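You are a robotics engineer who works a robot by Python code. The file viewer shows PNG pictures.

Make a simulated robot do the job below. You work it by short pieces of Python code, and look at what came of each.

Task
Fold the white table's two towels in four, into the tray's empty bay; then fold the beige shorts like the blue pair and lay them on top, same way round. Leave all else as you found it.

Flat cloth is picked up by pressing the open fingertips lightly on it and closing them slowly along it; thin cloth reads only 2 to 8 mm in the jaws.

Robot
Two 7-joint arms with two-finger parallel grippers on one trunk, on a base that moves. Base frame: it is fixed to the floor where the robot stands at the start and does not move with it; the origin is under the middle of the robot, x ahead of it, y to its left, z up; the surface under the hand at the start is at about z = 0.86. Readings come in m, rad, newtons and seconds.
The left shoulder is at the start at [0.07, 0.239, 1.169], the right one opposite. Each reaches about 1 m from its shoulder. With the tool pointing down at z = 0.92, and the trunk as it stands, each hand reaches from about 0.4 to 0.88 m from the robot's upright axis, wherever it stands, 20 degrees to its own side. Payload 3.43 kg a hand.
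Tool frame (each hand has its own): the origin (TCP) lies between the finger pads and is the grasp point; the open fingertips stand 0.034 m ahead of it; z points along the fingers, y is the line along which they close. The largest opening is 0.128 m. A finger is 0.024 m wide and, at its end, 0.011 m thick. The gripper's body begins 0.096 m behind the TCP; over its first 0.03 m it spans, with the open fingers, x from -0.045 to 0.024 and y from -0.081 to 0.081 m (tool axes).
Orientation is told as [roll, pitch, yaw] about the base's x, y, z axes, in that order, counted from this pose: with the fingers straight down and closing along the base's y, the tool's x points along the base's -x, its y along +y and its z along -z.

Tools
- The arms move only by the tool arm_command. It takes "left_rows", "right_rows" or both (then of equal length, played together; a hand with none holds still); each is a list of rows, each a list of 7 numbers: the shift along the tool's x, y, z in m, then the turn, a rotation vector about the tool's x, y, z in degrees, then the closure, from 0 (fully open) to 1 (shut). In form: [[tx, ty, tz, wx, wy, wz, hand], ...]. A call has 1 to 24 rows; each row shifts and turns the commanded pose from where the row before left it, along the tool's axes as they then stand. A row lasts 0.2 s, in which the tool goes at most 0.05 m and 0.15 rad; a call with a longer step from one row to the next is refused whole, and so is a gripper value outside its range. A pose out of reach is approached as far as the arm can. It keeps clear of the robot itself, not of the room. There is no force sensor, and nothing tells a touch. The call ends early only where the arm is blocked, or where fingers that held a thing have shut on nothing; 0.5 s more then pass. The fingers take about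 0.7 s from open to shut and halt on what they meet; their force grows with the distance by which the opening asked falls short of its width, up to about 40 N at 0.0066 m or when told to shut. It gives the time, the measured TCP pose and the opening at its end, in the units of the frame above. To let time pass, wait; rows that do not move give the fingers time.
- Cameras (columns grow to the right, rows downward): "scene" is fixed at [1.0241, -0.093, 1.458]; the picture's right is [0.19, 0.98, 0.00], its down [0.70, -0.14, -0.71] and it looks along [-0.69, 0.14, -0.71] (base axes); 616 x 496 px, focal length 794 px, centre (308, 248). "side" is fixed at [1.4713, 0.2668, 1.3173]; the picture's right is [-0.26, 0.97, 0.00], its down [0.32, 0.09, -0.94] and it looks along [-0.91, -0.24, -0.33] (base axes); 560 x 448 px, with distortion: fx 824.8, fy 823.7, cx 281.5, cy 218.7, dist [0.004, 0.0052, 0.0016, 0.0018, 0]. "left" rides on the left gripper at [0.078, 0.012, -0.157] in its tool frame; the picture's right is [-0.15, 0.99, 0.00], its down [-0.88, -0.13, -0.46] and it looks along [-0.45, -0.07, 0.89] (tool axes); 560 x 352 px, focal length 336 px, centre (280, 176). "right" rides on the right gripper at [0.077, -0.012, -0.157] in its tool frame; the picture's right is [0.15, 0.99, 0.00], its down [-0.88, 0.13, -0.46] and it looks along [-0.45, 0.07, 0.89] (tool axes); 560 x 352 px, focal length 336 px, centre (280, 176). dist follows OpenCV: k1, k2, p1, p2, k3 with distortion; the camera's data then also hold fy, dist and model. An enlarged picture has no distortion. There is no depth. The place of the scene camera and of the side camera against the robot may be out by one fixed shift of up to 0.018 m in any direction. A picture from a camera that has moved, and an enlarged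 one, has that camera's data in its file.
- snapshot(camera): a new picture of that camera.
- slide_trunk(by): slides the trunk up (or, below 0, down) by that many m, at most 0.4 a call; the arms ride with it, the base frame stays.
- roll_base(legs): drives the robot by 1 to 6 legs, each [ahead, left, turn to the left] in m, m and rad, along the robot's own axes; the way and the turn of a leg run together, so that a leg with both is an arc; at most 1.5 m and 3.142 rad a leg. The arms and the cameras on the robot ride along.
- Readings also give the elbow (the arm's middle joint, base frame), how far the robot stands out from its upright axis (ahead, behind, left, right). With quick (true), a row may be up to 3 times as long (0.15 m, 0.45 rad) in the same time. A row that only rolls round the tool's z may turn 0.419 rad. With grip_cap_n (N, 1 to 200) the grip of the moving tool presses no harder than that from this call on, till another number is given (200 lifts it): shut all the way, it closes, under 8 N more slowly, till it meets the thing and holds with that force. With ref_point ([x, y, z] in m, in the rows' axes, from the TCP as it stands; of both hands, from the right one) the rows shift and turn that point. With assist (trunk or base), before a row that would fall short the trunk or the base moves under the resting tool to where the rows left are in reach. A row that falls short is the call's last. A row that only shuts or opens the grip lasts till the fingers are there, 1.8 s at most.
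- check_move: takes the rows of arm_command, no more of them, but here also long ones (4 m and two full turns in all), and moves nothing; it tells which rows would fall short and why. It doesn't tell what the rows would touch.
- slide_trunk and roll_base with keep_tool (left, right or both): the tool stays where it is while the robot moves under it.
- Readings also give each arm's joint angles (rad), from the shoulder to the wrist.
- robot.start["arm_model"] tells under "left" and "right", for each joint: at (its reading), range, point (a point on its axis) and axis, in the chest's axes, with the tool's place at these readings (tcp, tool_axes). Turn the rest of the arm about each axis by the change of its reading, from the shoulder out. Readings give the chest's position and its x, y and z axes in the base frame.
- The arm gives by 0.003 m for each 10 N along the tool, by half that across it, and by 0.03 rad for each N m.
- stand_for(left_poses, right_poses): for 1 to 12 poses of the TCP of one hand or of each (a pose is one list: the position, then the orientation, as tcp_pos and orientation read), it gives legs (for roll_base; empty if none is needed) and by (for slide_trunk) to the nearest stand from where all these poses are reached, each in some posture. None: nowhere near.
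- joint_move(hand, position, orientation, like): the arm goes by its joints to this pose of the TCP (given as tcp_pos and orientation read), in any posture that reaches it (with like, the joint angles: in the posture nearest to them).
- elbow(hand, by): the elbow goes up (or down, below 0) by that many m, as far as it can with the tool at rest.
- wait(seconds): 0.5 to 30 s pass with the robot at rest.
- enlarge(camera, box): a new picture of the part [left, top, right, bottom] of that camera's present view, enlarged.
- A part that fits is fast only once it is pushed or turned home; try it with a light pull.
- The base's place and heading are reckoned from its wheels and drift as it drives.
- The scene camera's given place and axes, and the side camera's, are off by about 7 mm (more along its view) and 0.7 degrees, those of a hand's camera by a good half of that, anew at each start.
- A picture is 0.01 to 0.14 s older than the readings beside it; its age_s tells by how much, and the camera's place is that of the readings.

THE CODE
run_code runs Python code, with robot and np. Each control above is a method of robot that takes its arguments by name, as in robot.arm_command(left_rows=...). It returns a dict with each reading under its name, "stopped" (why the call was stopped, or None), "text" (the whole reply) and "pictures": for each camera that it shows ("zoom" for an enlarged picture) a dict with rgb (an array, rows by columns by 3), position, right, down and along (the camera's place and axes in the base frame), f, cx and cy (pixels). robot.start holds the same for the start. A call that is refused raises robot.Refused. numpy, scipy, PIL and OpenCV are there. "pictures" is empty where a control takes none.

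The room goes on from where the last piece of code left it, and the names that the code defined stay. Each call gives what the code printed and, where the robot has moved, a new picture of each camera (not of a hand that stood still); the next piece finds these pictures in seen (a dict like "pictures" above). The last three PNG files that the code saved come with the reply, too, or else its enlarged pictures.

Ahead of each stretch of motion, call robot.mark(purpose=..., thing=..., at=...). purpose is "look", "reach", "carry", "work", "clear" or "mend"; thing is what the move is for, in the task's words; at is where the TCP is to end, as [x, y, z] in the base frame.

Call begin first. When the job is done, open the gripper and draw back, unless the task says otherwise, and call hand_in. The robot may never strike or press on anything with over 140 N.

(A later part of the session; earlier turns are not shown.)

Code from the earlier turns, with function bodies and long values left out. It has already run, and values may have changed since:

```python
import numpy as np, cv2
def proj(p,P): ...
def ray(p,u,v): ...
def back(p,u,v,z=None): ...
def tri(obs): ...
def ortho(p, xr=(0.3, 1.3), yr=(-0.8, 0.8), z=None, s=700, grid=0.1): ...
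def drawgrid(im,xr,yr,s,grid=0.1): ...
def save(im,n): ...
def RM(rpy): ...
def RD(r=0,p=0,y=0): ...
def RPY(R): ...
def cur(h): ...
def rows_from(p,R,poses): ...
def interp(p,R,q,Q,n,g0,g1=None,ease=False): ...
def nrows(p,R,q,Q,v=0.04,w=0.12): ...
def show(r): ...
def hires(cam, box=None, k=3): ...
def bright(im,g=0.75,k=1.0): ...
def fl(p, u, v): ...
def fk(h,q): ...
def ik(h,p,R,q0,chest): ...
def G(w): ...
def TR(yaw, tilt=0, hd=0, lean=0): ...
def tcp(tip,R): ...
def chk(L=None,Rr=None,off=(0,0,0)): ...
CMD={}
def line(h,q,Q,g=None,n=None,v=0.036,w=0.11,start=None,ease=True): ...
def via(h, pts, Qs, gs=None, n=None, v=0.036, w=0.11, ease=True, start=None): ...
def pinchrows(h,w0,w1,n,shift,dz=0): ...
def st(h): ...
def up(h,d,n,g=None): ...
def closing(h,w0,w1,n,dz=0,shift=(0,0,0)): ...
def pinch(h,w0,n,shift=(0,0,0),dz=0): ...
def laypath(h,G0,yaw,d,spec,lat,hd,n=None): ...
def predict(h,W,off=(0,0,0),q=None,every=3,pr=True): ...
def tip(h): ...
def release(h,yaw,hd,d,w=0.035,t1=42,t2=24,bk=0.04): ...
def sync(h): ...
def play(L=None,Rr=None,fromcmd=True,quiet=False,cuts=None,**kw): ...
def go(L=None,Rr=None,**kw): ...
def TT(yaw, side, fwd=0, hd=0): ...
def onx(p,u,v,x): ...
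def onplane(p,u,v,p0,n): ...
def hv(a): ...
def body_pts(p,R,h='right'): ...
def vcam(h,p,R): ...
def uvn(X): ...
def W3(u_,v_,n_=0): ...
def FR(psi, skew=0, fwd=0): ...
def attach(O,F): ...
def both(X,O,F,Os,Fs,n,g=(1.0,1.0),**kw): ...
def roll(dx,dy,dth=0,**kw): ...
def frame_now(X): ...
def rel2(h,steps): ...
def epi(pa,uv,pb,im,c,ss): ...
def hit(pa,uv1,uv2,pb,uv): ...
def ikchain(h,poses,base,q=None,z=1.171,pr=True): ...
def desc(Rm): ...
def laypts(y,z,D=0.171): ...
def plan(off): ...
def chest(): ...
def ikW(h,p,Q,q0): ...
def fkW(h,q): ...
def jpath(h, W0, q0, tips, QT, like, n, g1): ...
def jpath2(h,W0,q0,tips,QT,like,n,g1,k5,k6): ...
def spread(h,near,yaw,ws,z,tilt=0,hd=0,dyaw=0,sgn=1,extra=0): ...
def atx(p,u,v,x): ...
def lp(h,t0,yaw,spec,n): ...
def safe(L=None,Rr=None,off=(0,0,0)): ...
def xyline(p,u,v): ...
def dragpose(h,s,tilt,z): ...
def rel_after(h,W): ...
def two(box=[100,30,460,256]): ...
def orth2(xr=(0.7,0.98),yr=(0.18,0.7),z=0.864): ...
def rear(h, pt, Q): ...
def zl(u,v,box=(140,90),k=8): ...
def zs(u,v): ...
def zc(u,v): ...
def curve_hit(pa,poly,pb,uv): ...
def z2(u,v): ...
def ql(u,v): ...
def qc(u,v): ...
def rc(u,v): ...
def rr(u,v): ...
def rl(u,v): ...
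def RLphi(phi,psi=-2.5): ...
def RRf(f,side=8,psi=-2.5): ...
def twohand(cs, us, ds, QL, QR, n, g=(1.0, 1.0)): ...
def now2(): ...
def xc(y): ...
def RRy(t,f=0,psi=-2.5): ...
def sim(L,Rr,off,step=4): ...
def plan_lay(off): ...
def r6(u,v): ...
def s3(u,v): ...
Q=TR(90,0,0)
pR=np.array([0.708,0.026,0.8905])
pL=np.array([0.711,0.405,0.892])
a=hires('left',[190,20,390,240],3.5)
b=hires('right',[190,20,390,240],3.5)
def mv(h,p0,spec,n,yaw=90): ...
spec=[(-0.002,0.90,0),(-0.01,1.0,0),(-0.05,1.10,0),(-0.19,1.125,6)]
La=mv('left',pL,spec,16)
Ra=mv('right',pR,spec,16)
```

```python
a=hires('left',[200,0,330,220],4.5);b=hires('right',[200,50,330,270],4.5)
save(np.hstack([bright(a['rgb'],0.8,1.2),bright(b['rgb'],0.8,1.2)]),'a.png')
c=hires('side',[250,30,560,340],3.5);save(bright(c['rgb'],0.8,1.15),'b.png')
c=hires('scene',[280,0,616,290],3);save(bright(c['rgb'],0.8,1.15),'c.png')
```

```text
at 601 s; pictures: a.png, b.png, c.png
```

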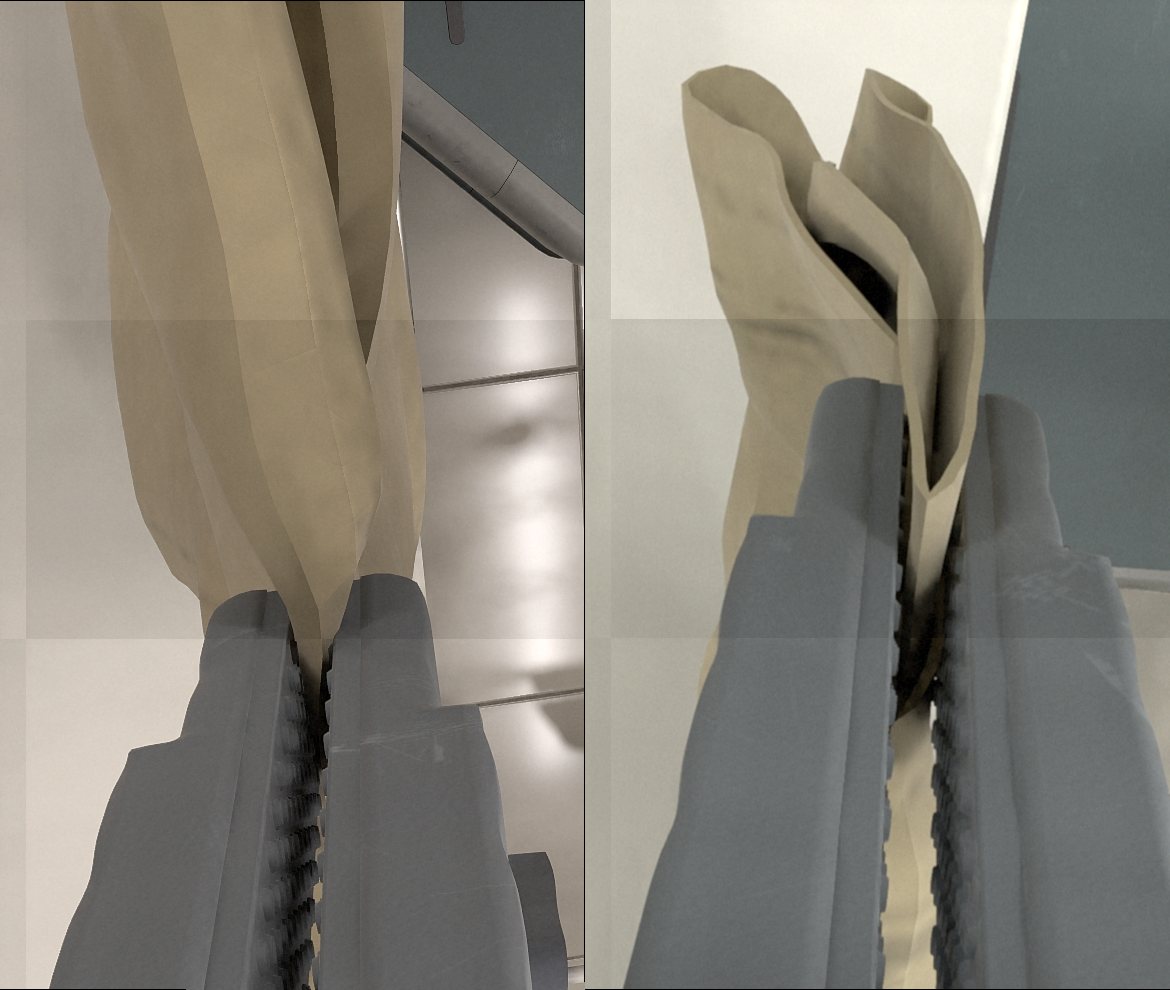

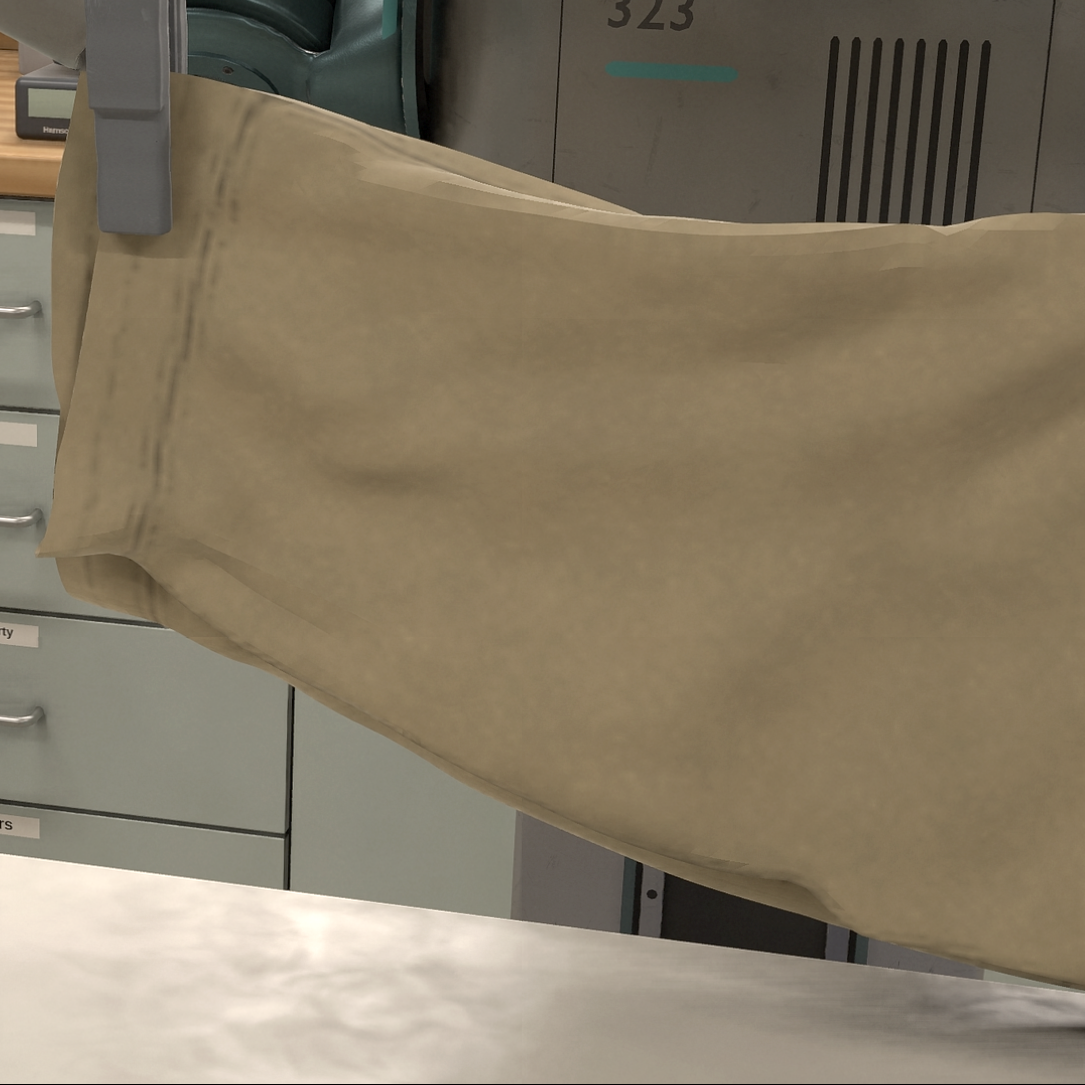

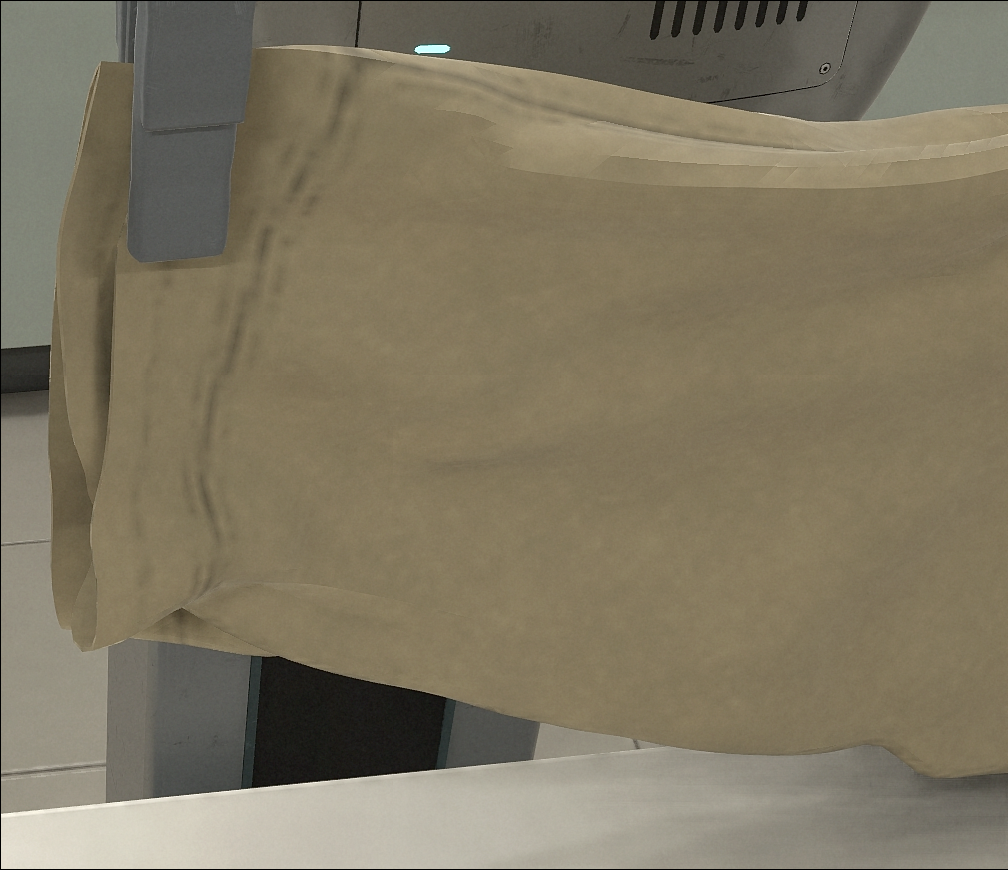

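```python
def lay2(spec,n):
    out=[]
    for h,y0,dy,dx in(('left',0.405,0.002,0.008),('right',0.026,-0.002,-0.004)):
        Qs=[TR(90-1.5*min(1,i/2),t,180-1.5*min(1,i/2)) for i,(x,z,t) in enumerate(spec)]
        out.append(via(h,[tcp((x+dx*min(1,(i+1)/3),y0+dy,z),Qq) for i,((x,z,t),Qq) in enumerate(zip(spec,Qs))],Qs,n=n,start=st(h)))
    return out
spec=[(0.555,1.10,9),(0.62,1.045,14),(0.69,0.98,21),(0.75,0.922,29),(0.788,0.884,35)]
La,Ra=lay2(spec,17)
safe(La,Ra);chk(La,Ra);sim(La,None,np.zeros(3),3)
```

```text
left lowest elbow [0.66 0.58 1.14] end [0.66 0.58 1.14] maxerr 0.0 
  qmin [ 1.5   0.32 -1.64  0.96 -1.21  1.73 -0.91] 
  qmax [ 1.99  0.74 -1.36  2.27 -0.88  1.96  0.05]
right lowest elbow [ 0.66 -0.14  1.19] end [ 0.66 -0.14  1.19] maxerr 0.0 
  qmin [ 1.66  0.39 -1.99  1.06  2.15 -1.78 -0.94] 
  qmax [ 2.33  0.83 -1.78  2.29  2.32 -1.54 -0.18]
every row is in reach
left 2 [ 1.92  0.73 -1.4   2.19 -0.95  1.74 -0.03] [0.56 0.73 1.29] [0.61 0.41 1.36] 0.0
left 5 [ 1.81  0.71 -1.46  2.04 -1.05  1.77 -0.18] [0.58 0.72 1.25] [0.68 0.41 1.31] 0.0
left 8 [ 1.7   0.64 -1.52  1.82 -1.13  1.79 -0.36] [0.6  0.7  1.22] [0.76 0.41 1.26] 0.0
left 11 [ 1.61  0.55 -1.57  1.53 -1.17  1.84 -0.56] [0.63 0.67 1.19] [0.84 0.4  1.2 ] 0.0
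left 14 [ 1.54  0.42 -1.61  1.2  -1.19  1.91 -0.76] [0.65 0.62 1.16] [0.91 0.4  1.14] 0.0
left 16 [ 1.5   0.32 -1.64  0.96 -1.21  1.96 -0.91] [0.66 0.58 1.14] [0.95 0.4  1.11] 0.0
at 601 s; pictures: scene, side
```

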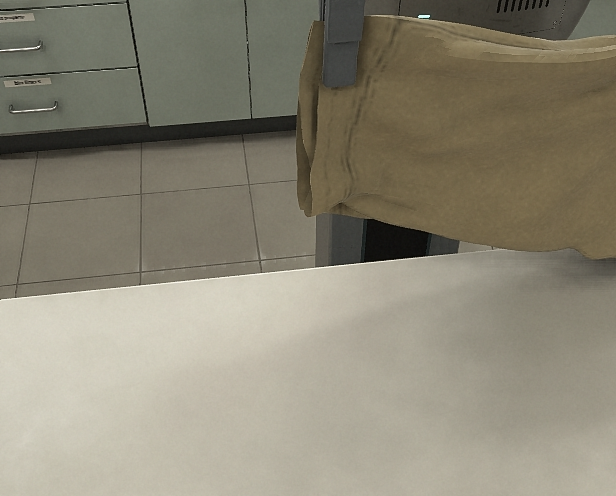

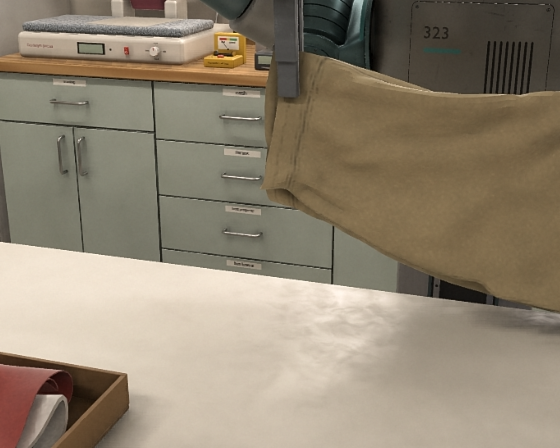

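```python
robot.mark(purpose='work',thing='beige shorts',at=[float(x) for x in Ra[-1][0]])
r=go(La,Ra)
```

```text
t 604.8 stopped None
left [0.8154, 0.4057, 0.9109] [35.   0.  88.7] w 0.0042 q [1.587, 0.314, -1.824, 0.972, -1.065, 1.873, -0.937] el [0.66, 0.574, 1.169]
right [0.8043, 0.0231, 0.9119] [35.  -0.1 88.2] w 0.0057 q [1.662, 0.4, -1.974, 1.073, 2.192, -1.778, -0.93] el [0.651, -0.146, 1.195]
base [0.1742, 0.2305, -0.001] chest [0.1798, 0.2305, 1.1703]
left err mm [-0.1 -0.8 -1. ] deg [0.  0.  0.2]
right err mm [ 0.8 -0.4  0. ] deg [ 0.1  0.  -0.3]
at 605 s; pictures: scene, right, left, side
```

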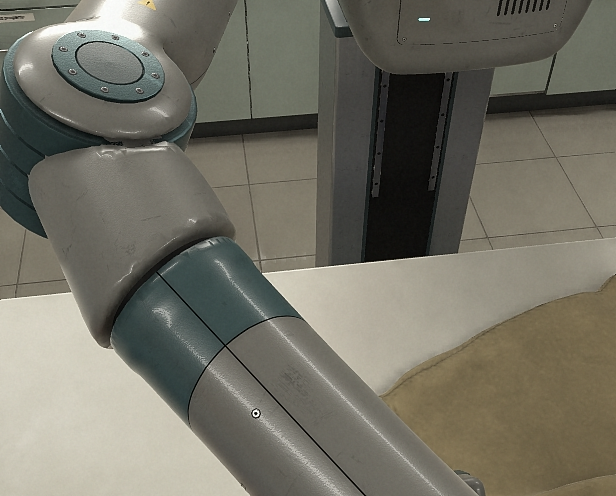

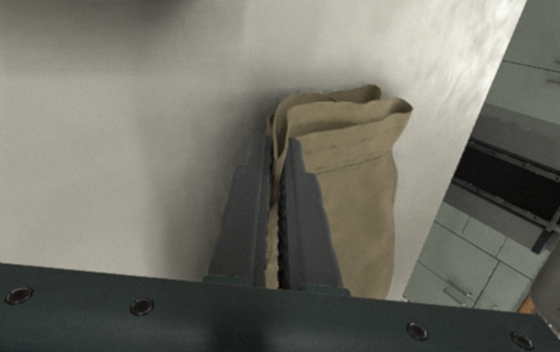

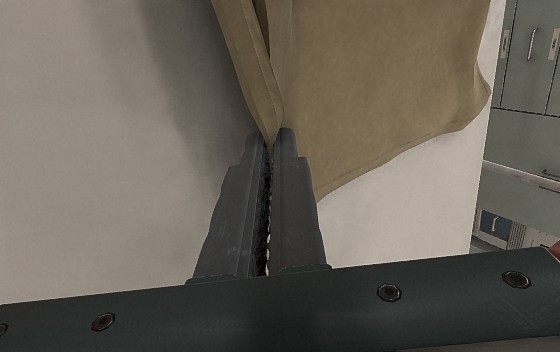

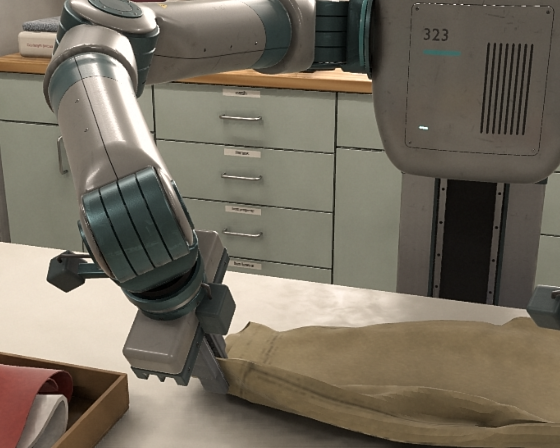

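```python
HL=hires('left',[180,0,560,260],3);HR=hires('right',[200,50,480,310],3);HS=hires('side',[180,290,560,448],3);HC=hires('scene',[360,250,616,496],2)
xr=(0.46,0.90);yr=(-0.06,0.52)
ims=[bright(ortho(p,xr,yr,z=0.868,s=1250,grid=0.05),0.8,1.15) for p in (HL,HR,HS,HC)]
save(np.vstack([np.hstack(ims[:2]),np.hstack(ims[2:])]),'a.png')
save(bright(HL['rgb'],0.8,1.2),'b.png');save(bright(HS['rgb'],0.8,1.15),'c.png')
```

```text
at 605 s; pictures: a.png, b.png, c.png
```

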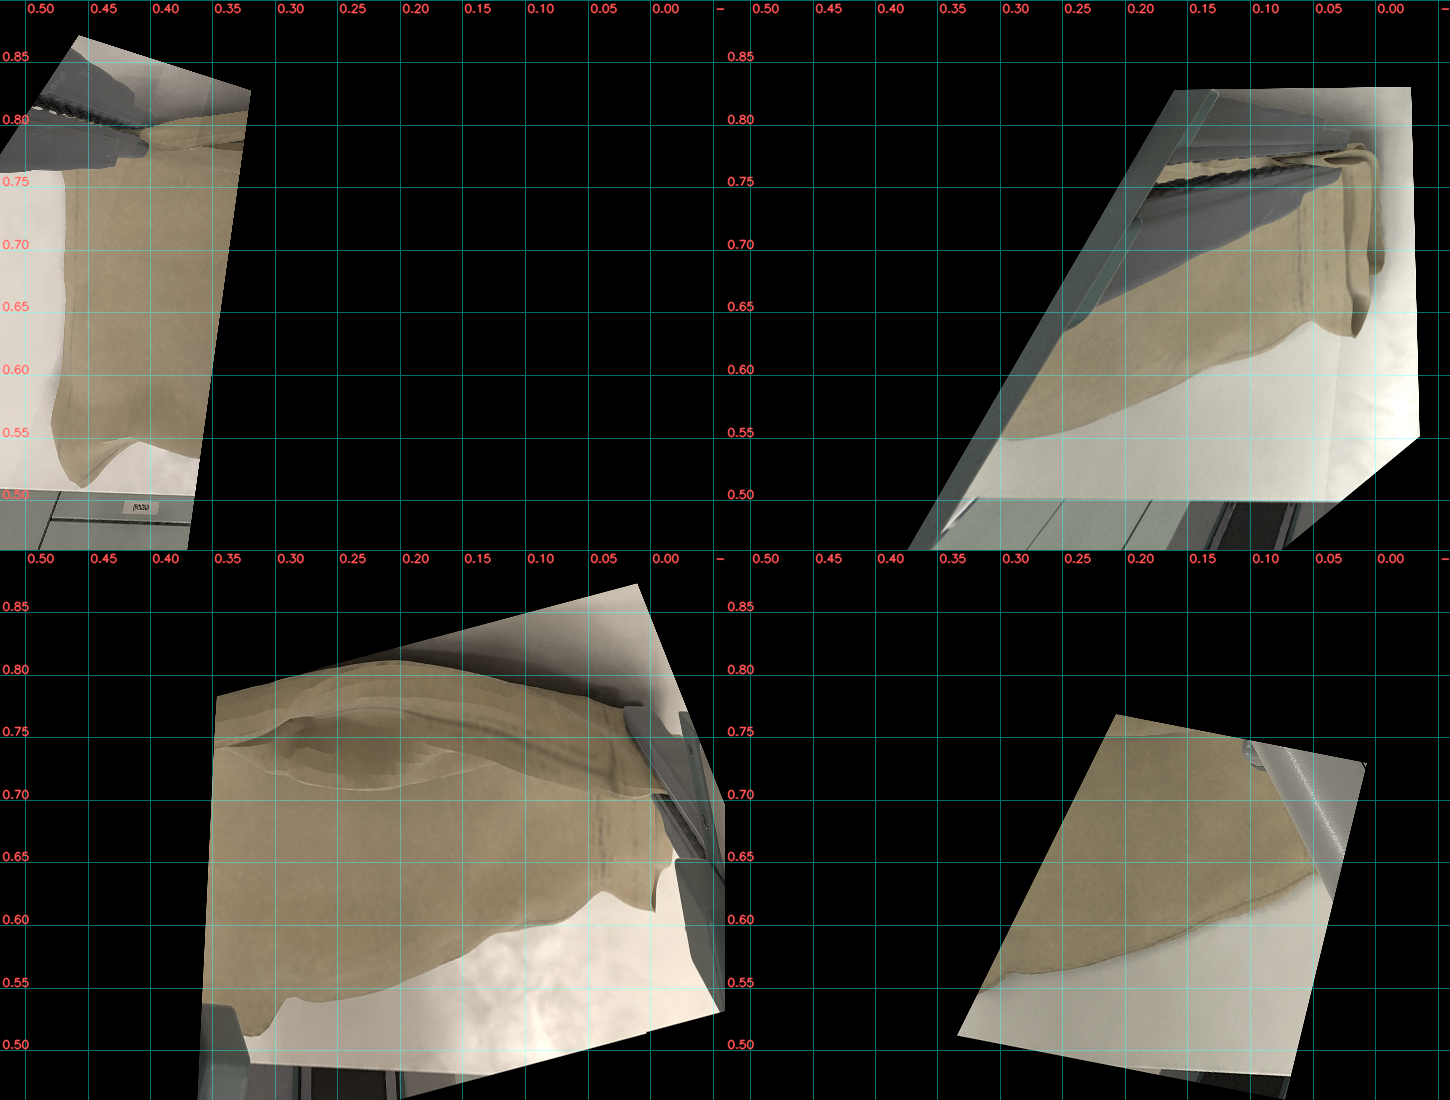

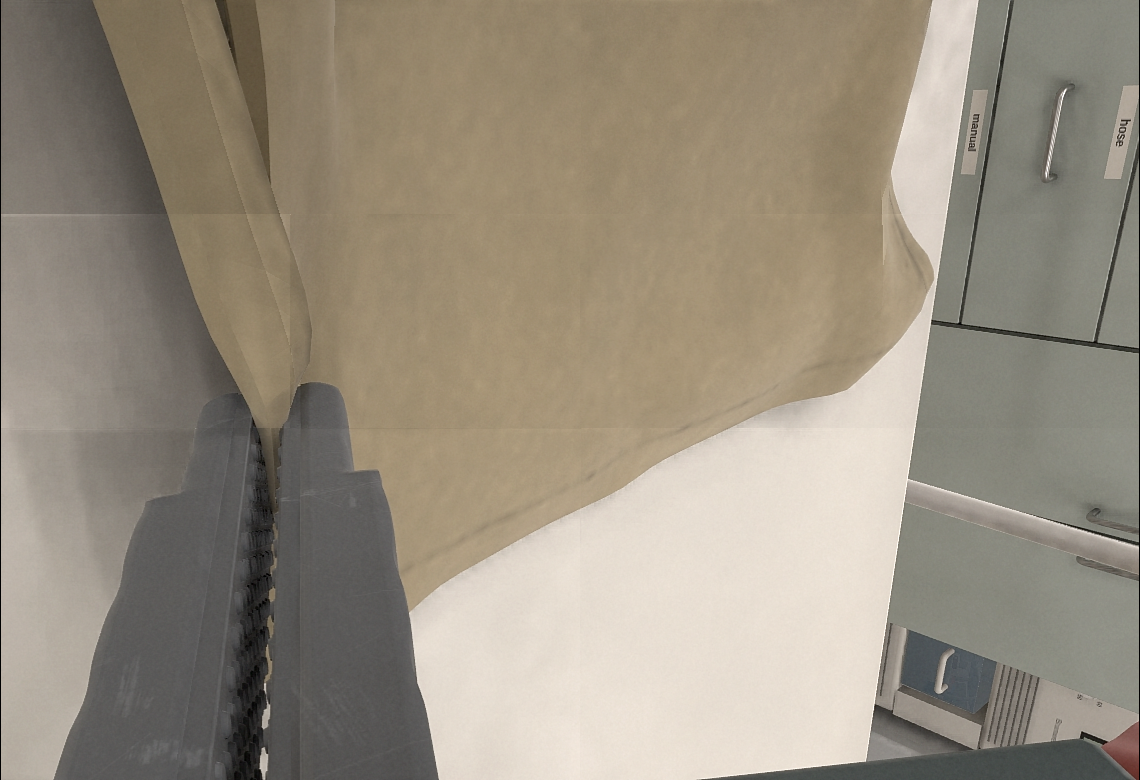

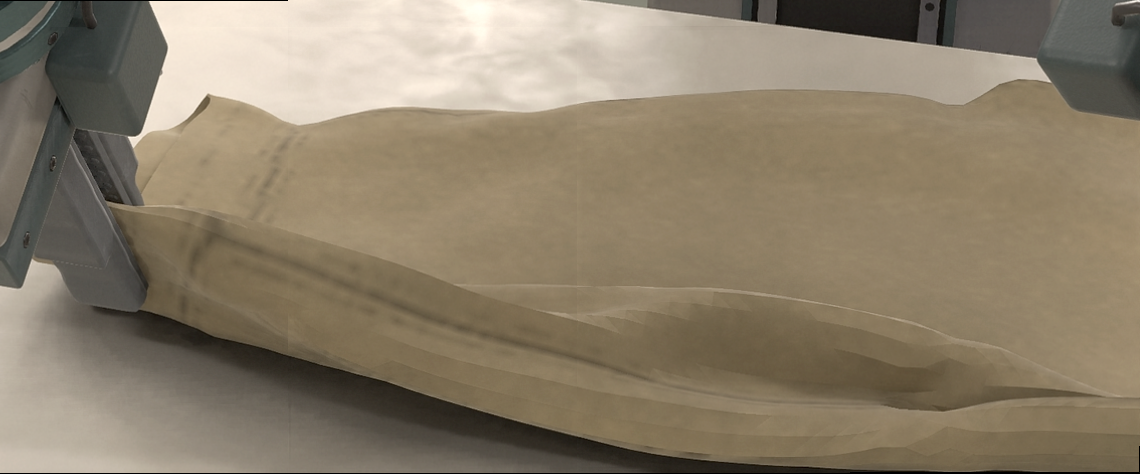

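```python
T0={h:tip(h) for h in('left','right')}
def relfar(h,steps):
    W=[]
    for dx,z,t,w in steps:
        Qq=TR(88.5,t,178.5);W.append((tcp((T0[h][0]+dx,T0[h][1]-0.026*dx,z),Qq),Qq,G(w)))
    return W
steps=[(0.002,0.884,34,0.018),(0.010,0.886,30,0.035),(0.025,0.886,23,0.062),(0.040,0.885,16,0.088),(0.054,0.884,9,0.11),(0.062,0.884,3,0.118)]
La=relfar('left',steps);Ra=relfar('right',steps)
chk(La,Ra)
robot.mark(purpose='clear',thing='beige shorts',at=[float(x) for x in Ra[-1][0]])
r=go(La,Ra)
a=hires('left',[130,0,490,260],2.2);b=hires('right',[130,0,490,260],2.2)
save(np.hstack([bright(a['rgb'],0.8,1.2),bright(b['rgb'],0.8,1.2)]),'a.png')
```

```text
every row is in reach
t 606.7 stopped None
left [0.8597, 0.4044, 0.9171] [ 2.9  0.  88.4] w 0.1176 q [1.689, 0.487, -1.824, 1.414, -1.4, 1.422, -0.705] el [0.634, 0.644, 1.212]
right [0.8486, 0.0213, 0.9176] [ 2.9  0.1 88.3] w 0.1182 q [1.806, 0.543, -2.021, 1.482, 1.848, -1.302, -0.691] el [0.62, -0.203, 1.249]
base [0.1742, 0.2305, -0.001] chest [0.1793, 0.2305, 1.173]
left err mm [-0.1 -0.9 -0.9] deg [-0.  -0.1 -0.1]
right err mm [ 0.8 -1.  -0.4] deg [-0.1 -0.1 -0.2]
at 607 s; pictures: scene, right, left, side, a.png
```

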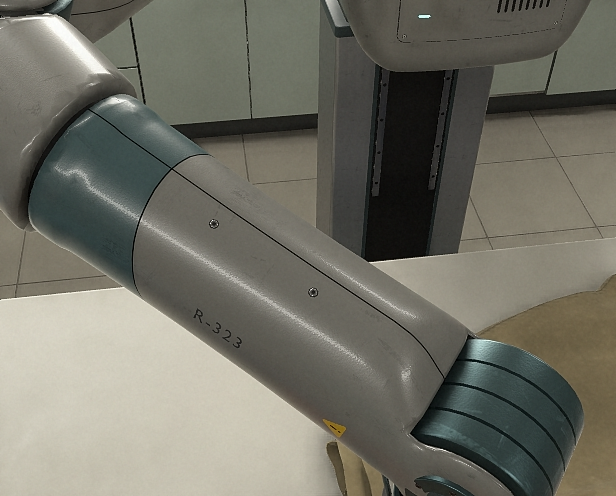

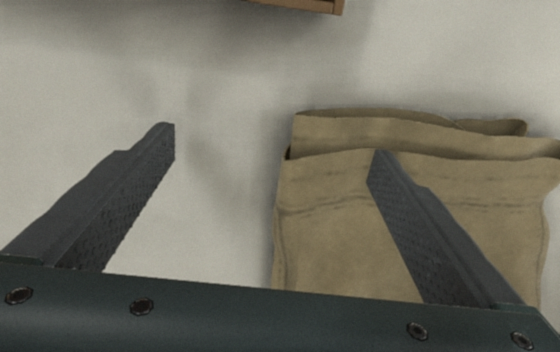

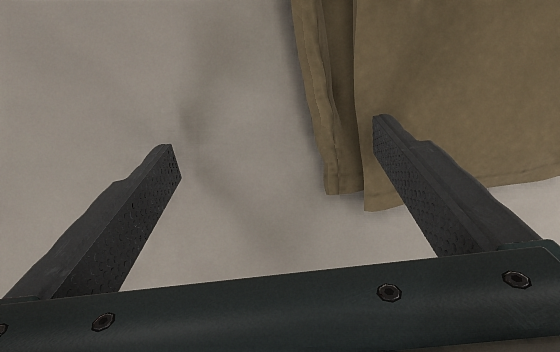

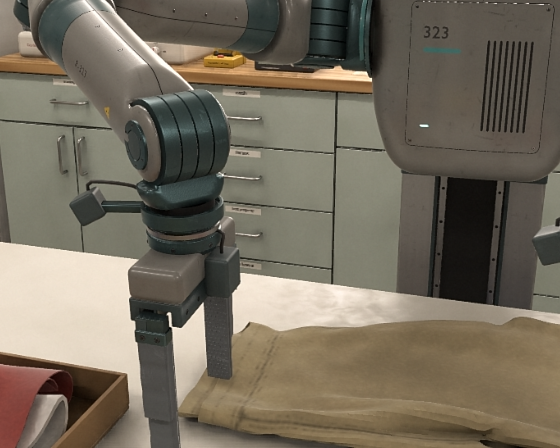

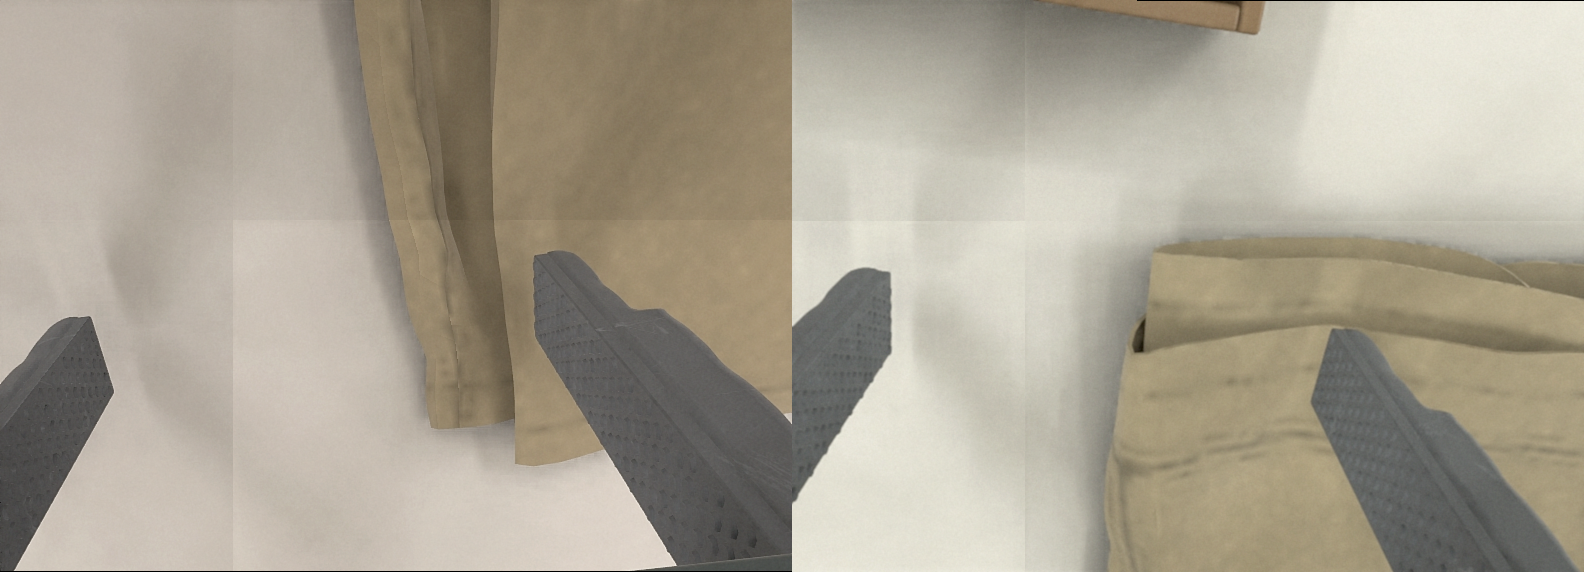

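```python
pl,Ql=CMD['left'];pr,Qr=CMD['right']
QL=TR(178.5,0,0);QR=TR(-1.5,0,0)
La=via('left',[pl+[0,0,0.05],tcp((0.80,0.25,1.0),QL)],[TR(100,2,178),QL],gs=[G(0.12),0.0],start=st('left'),n=14,w=0.3)
Ra=via('right',[pr+[-0.005,0,0.05],tcp((0.66,0.10,0.99),TR(35)),tcp((0.595,0.25,1.0),QR)],[TR(80,2,178),TR(35),QR],gs=[G(0.12),0.0,0.0],start=st('right'),n=14,w=0.3)
print([round(float(np.linalg.norm(a[0]-b[0])),2) for a,b in zip(La,Ra)])
safe(La,Ra);chk(La,Ra)
```

```text
[0.38, 0.38, 0.38, 0.38, 0.37, 0.36, 0.34, 0.33, 0.3, 0.28, 0.25, 0.23, 0.21, 0.21]
left lowest elbow [0.64 0.65 1.22] end [0.65 0.55 1.32] maxerr 0.0 
  qmin [ 1.71  0.25 -1.87  1.42 -1.38  1.4  -0.66] 
  qmax [ 1.94  0.49 -1.81  1.52 -1.19  1.48  1.16]
right lowest elbow [ 0.62 -0.21  1.26] end [ 0.59 -0.05  1.43] maxerr 0.0 
  qmin [ 1.85  0.16 -2.06  1.5   1.87 -1.35 -0.62] 
  qmax [ 2.26  0.61 -2.01  2.18  2.09 -1.02  1.67]
every row is in reach
at 607 s; pictures: scene, side
```

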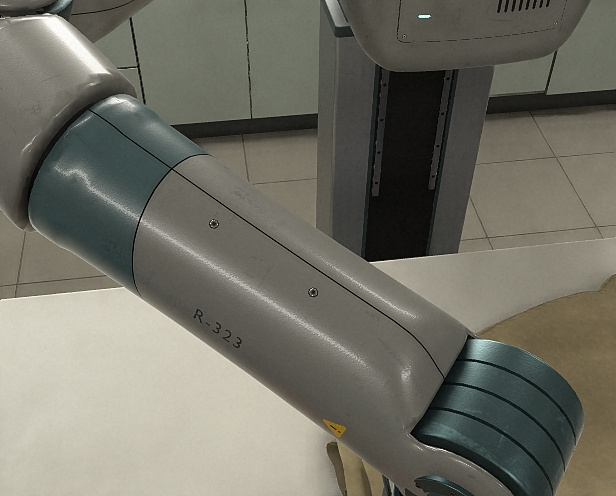

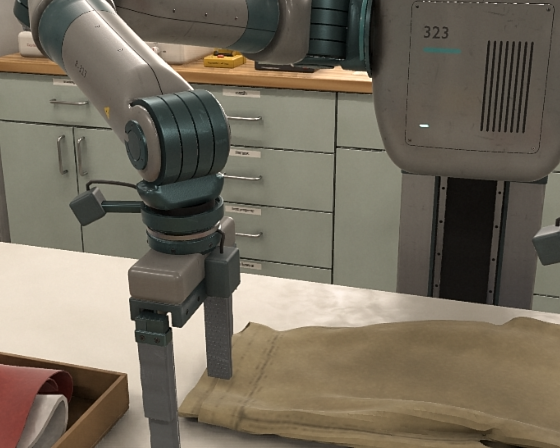

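```python
robot.mark(purpose='reach',thing='beige shorts',at=[float(x) for x in Ra[-1][0]])
r=go(La,Ra)
HL=hires('left',[0,0,560,290],2.5);HR=hires('right',[0,0,560,310],2.5);HS=hires('side',[150,290,560,448],3);HC=hires('scene',[300,250,616,496],2)
xr=(0.48,0.92);yr=(-0.06,0.52)
ims=[bright(ortho(p,xr,yr,z=0.872,s=1250,grid=0.05),0.8,1.15) for p in (HL,HR,HS,HC)]
save(np.vstack([np.hstack(ims[:2]),np.hstack(ims[2:])]),'a.png')
save(bright(HL['rgb'],0.8,1.2),'b.png');save(bright(HS['rgb'],0.8,1.15),'c.png')
```

```text
t 610.0 stopped None
left [0.8005, 0.2494, 1.0327] [ 0.000e+00 -1.000e-01  1.785e+02] w 0.1266 q [1.941, 0.246, -1.869, 1.517, -1.199, 1.4, 1.154] el [0.64, 0.546, 1.317]
right [0.5951, 0.2496, 1.0342] [ 0.  -0.1 -1.4] w 0.1266 q [2.248, 0.168, -1.995, 2.108, 2.068, -1.037, 1.682] el [0.586, -0.049, 1.431]
base [0.1742, 0.2305, -0.001] chest [0.1785, 0.2309, 1.1727]
left err mm [ 0.5 -0.6 -1.3] deg [ 0.   0.1 -0. ]
right err mm [ 0.1 -0.4  0.2] deg [-0.  -0.1  0.1]
at 610 s; pictures: scene, right, left, side, a.png, b.png, c.png
```

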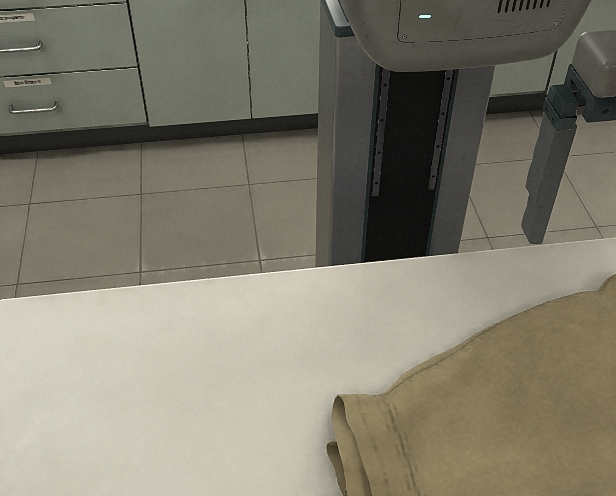

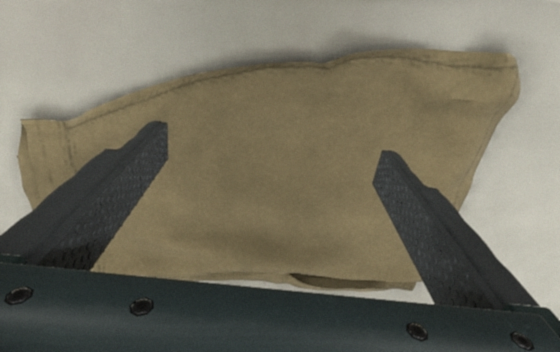

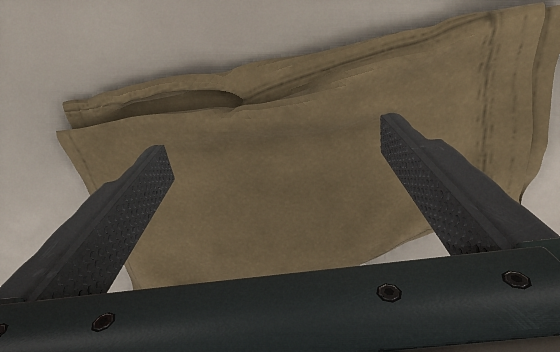

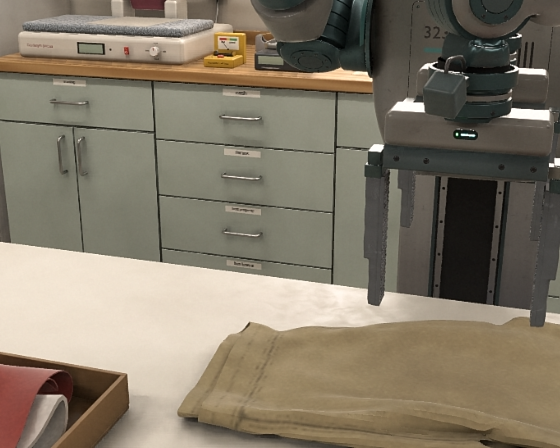

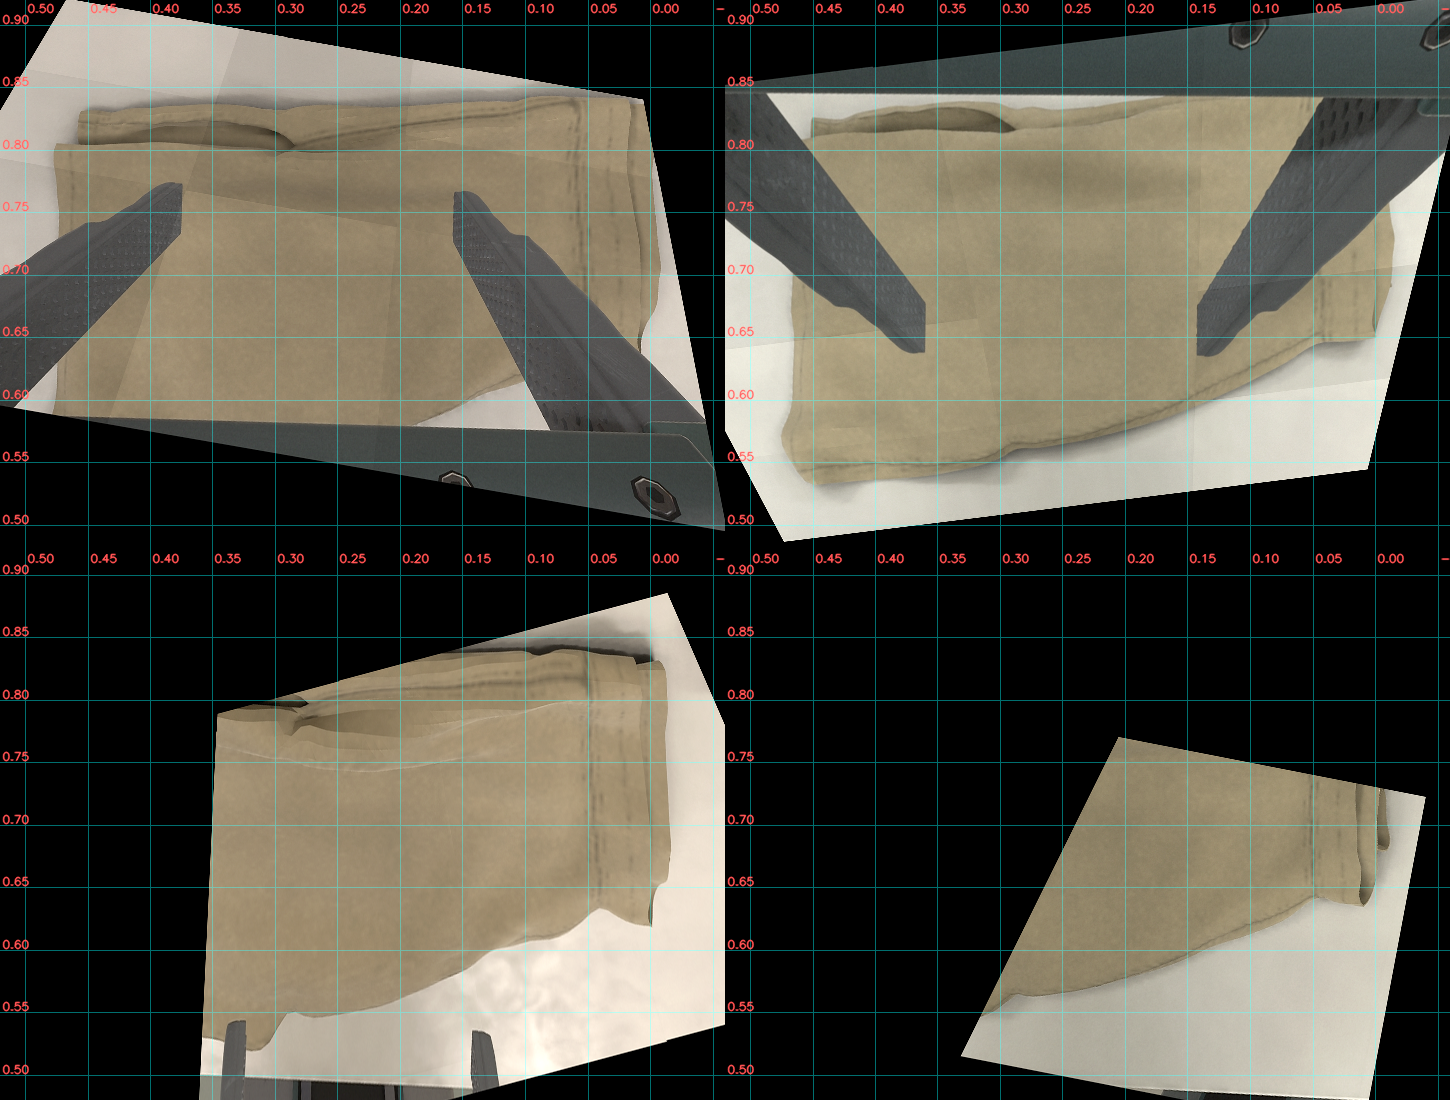

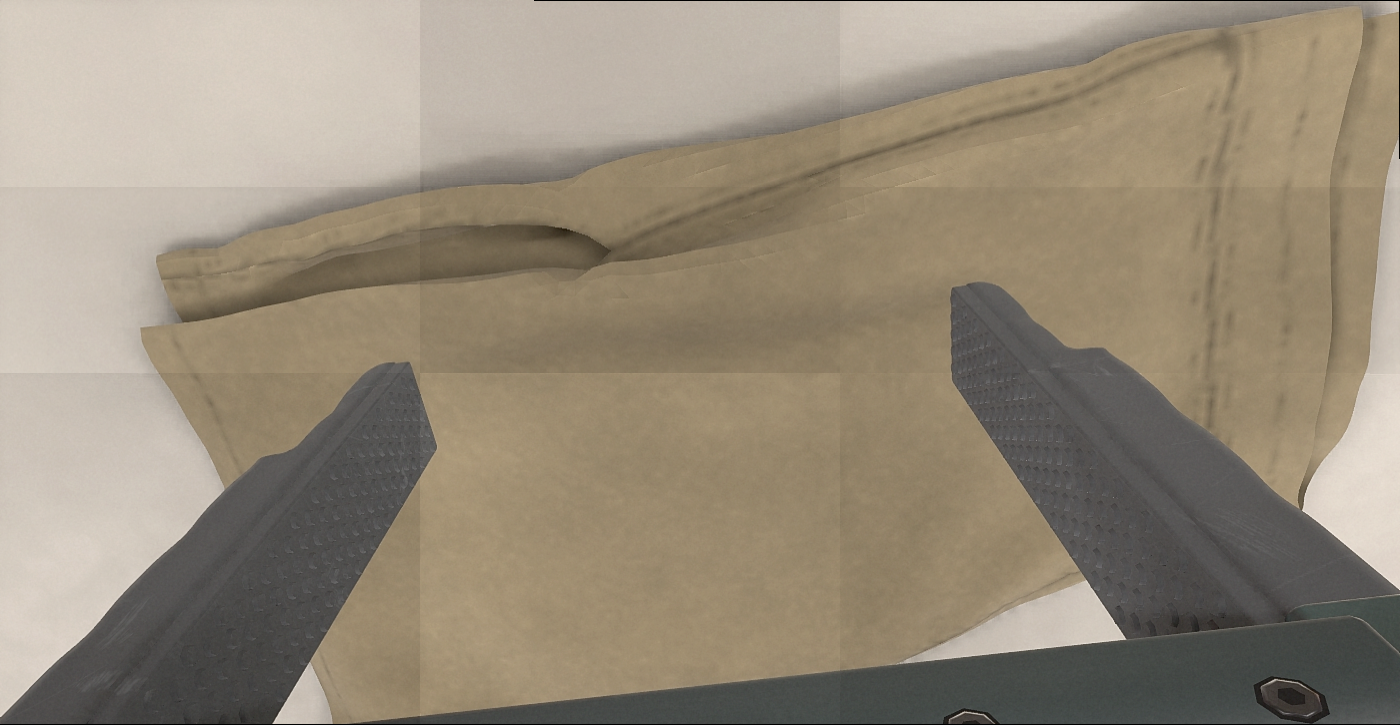

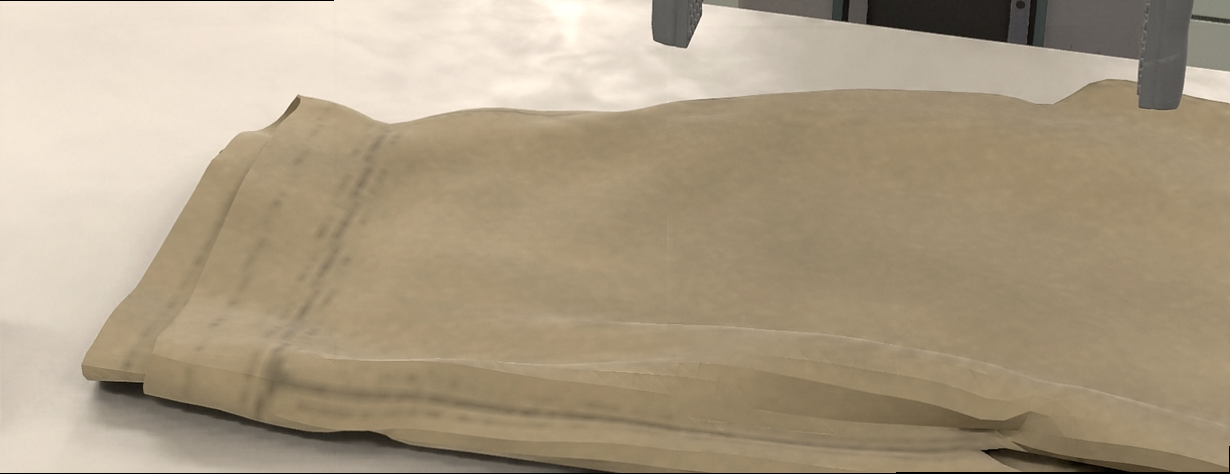

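```python
QL=TR(181,0,0);QR=TR(1,0,0)
pL=np.array([0.780,0.2715,0.8925]);pR=np.array([0.622,0.2685,0.8925])
La=via('left',[pL+[0,0,0.03]],[QL],gs=[0.0],start=st('left'),n=5)
Ra=via('right',[pR+[0,0,0.03]],[QR],gs=[0.0],start=st('right'),n=5)
for dz in (0.016,0.006,0.0,0.0):
    Ra.append((pR+[0,0,dz],QR,0.0));La.append((pL+[0,0,dz],QL,0.0))
for w in (0.118,0.106,0.094,0.082):
    Ra.append((pR,QR,G(w)));La.append((pL,QL,G(w)))
safe(La,Ra);chk(La,Ra)
robot.mark(purpose='reach',thing='beige shorts',at=[float(x) for x in pR])
r=go(La,Ra)
a=hires('left',[110,0,470,260],2.2);b=hires('right',[110,0,470,260],2.2)
save(np.hstack([bright(a['rgb'],0.8,1.2),bright(b['rgb'],0.8,1.2)]),'a.png')
```

```text
left lowest elbow [0.66 0.57 1.24] end [0.66 0.57 1.24] maxerr 0.0 
  qmin [ 1.78  0.26 -1.99  1.55 -1.39  1.2   1.18] 
  qmax [ 1.92  0.3  -1.88  1.66 -1.22  1.37  1.3 ]
right lowest elbow [0.64 0.01 1.34] end [0.64 0.01 1.34] maxerr 0.0 
  qmin [ 2.02  0.03 -2.18  2.03  1.79 -1.01  1.69] 
  qmax [ 2.22  0.15 -2.02  2.1   2.04 -0.87  1.76]
every row is in reach
STOP stopped in row 11 (right hand): the held thing left the tool; the commanded pose is now the measured one
['stopped in row 11 (right hand): the held thing left the tool; the commanded pose is now the measured one']
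t 613.7 stopped stopped in row 11 (right hand): the held thing left the tool; the commanded pose is now the measured one
left [0.781, 0.2703, 0.8988] [   0.     0.  -179.2] w 0.105 q [1.792, 0.286, -1.991, 1.648, -1.377, 1.206, 1.293] el [0.654, 0.564, 1.251]
right [0.6226, 0.2692, 0.8993] [ 0.  -0.1  0.9] w 0.105 q [2.037, 0.035, -2.178, 2.026, 1.806, -0.871, 1.749] el [0.636, 0.005, 1.348]
base [0.1742, 0.2304, -0.001] chest [0.1777, 0.231, 1.1719]
left err mm [0. 0. 0.] deg [0. 0. 0.]
right err mm [0. 0. 0.] deg [0. 0. 0.]
at 614 s; pictures: scene, right, left, side, a.png
```

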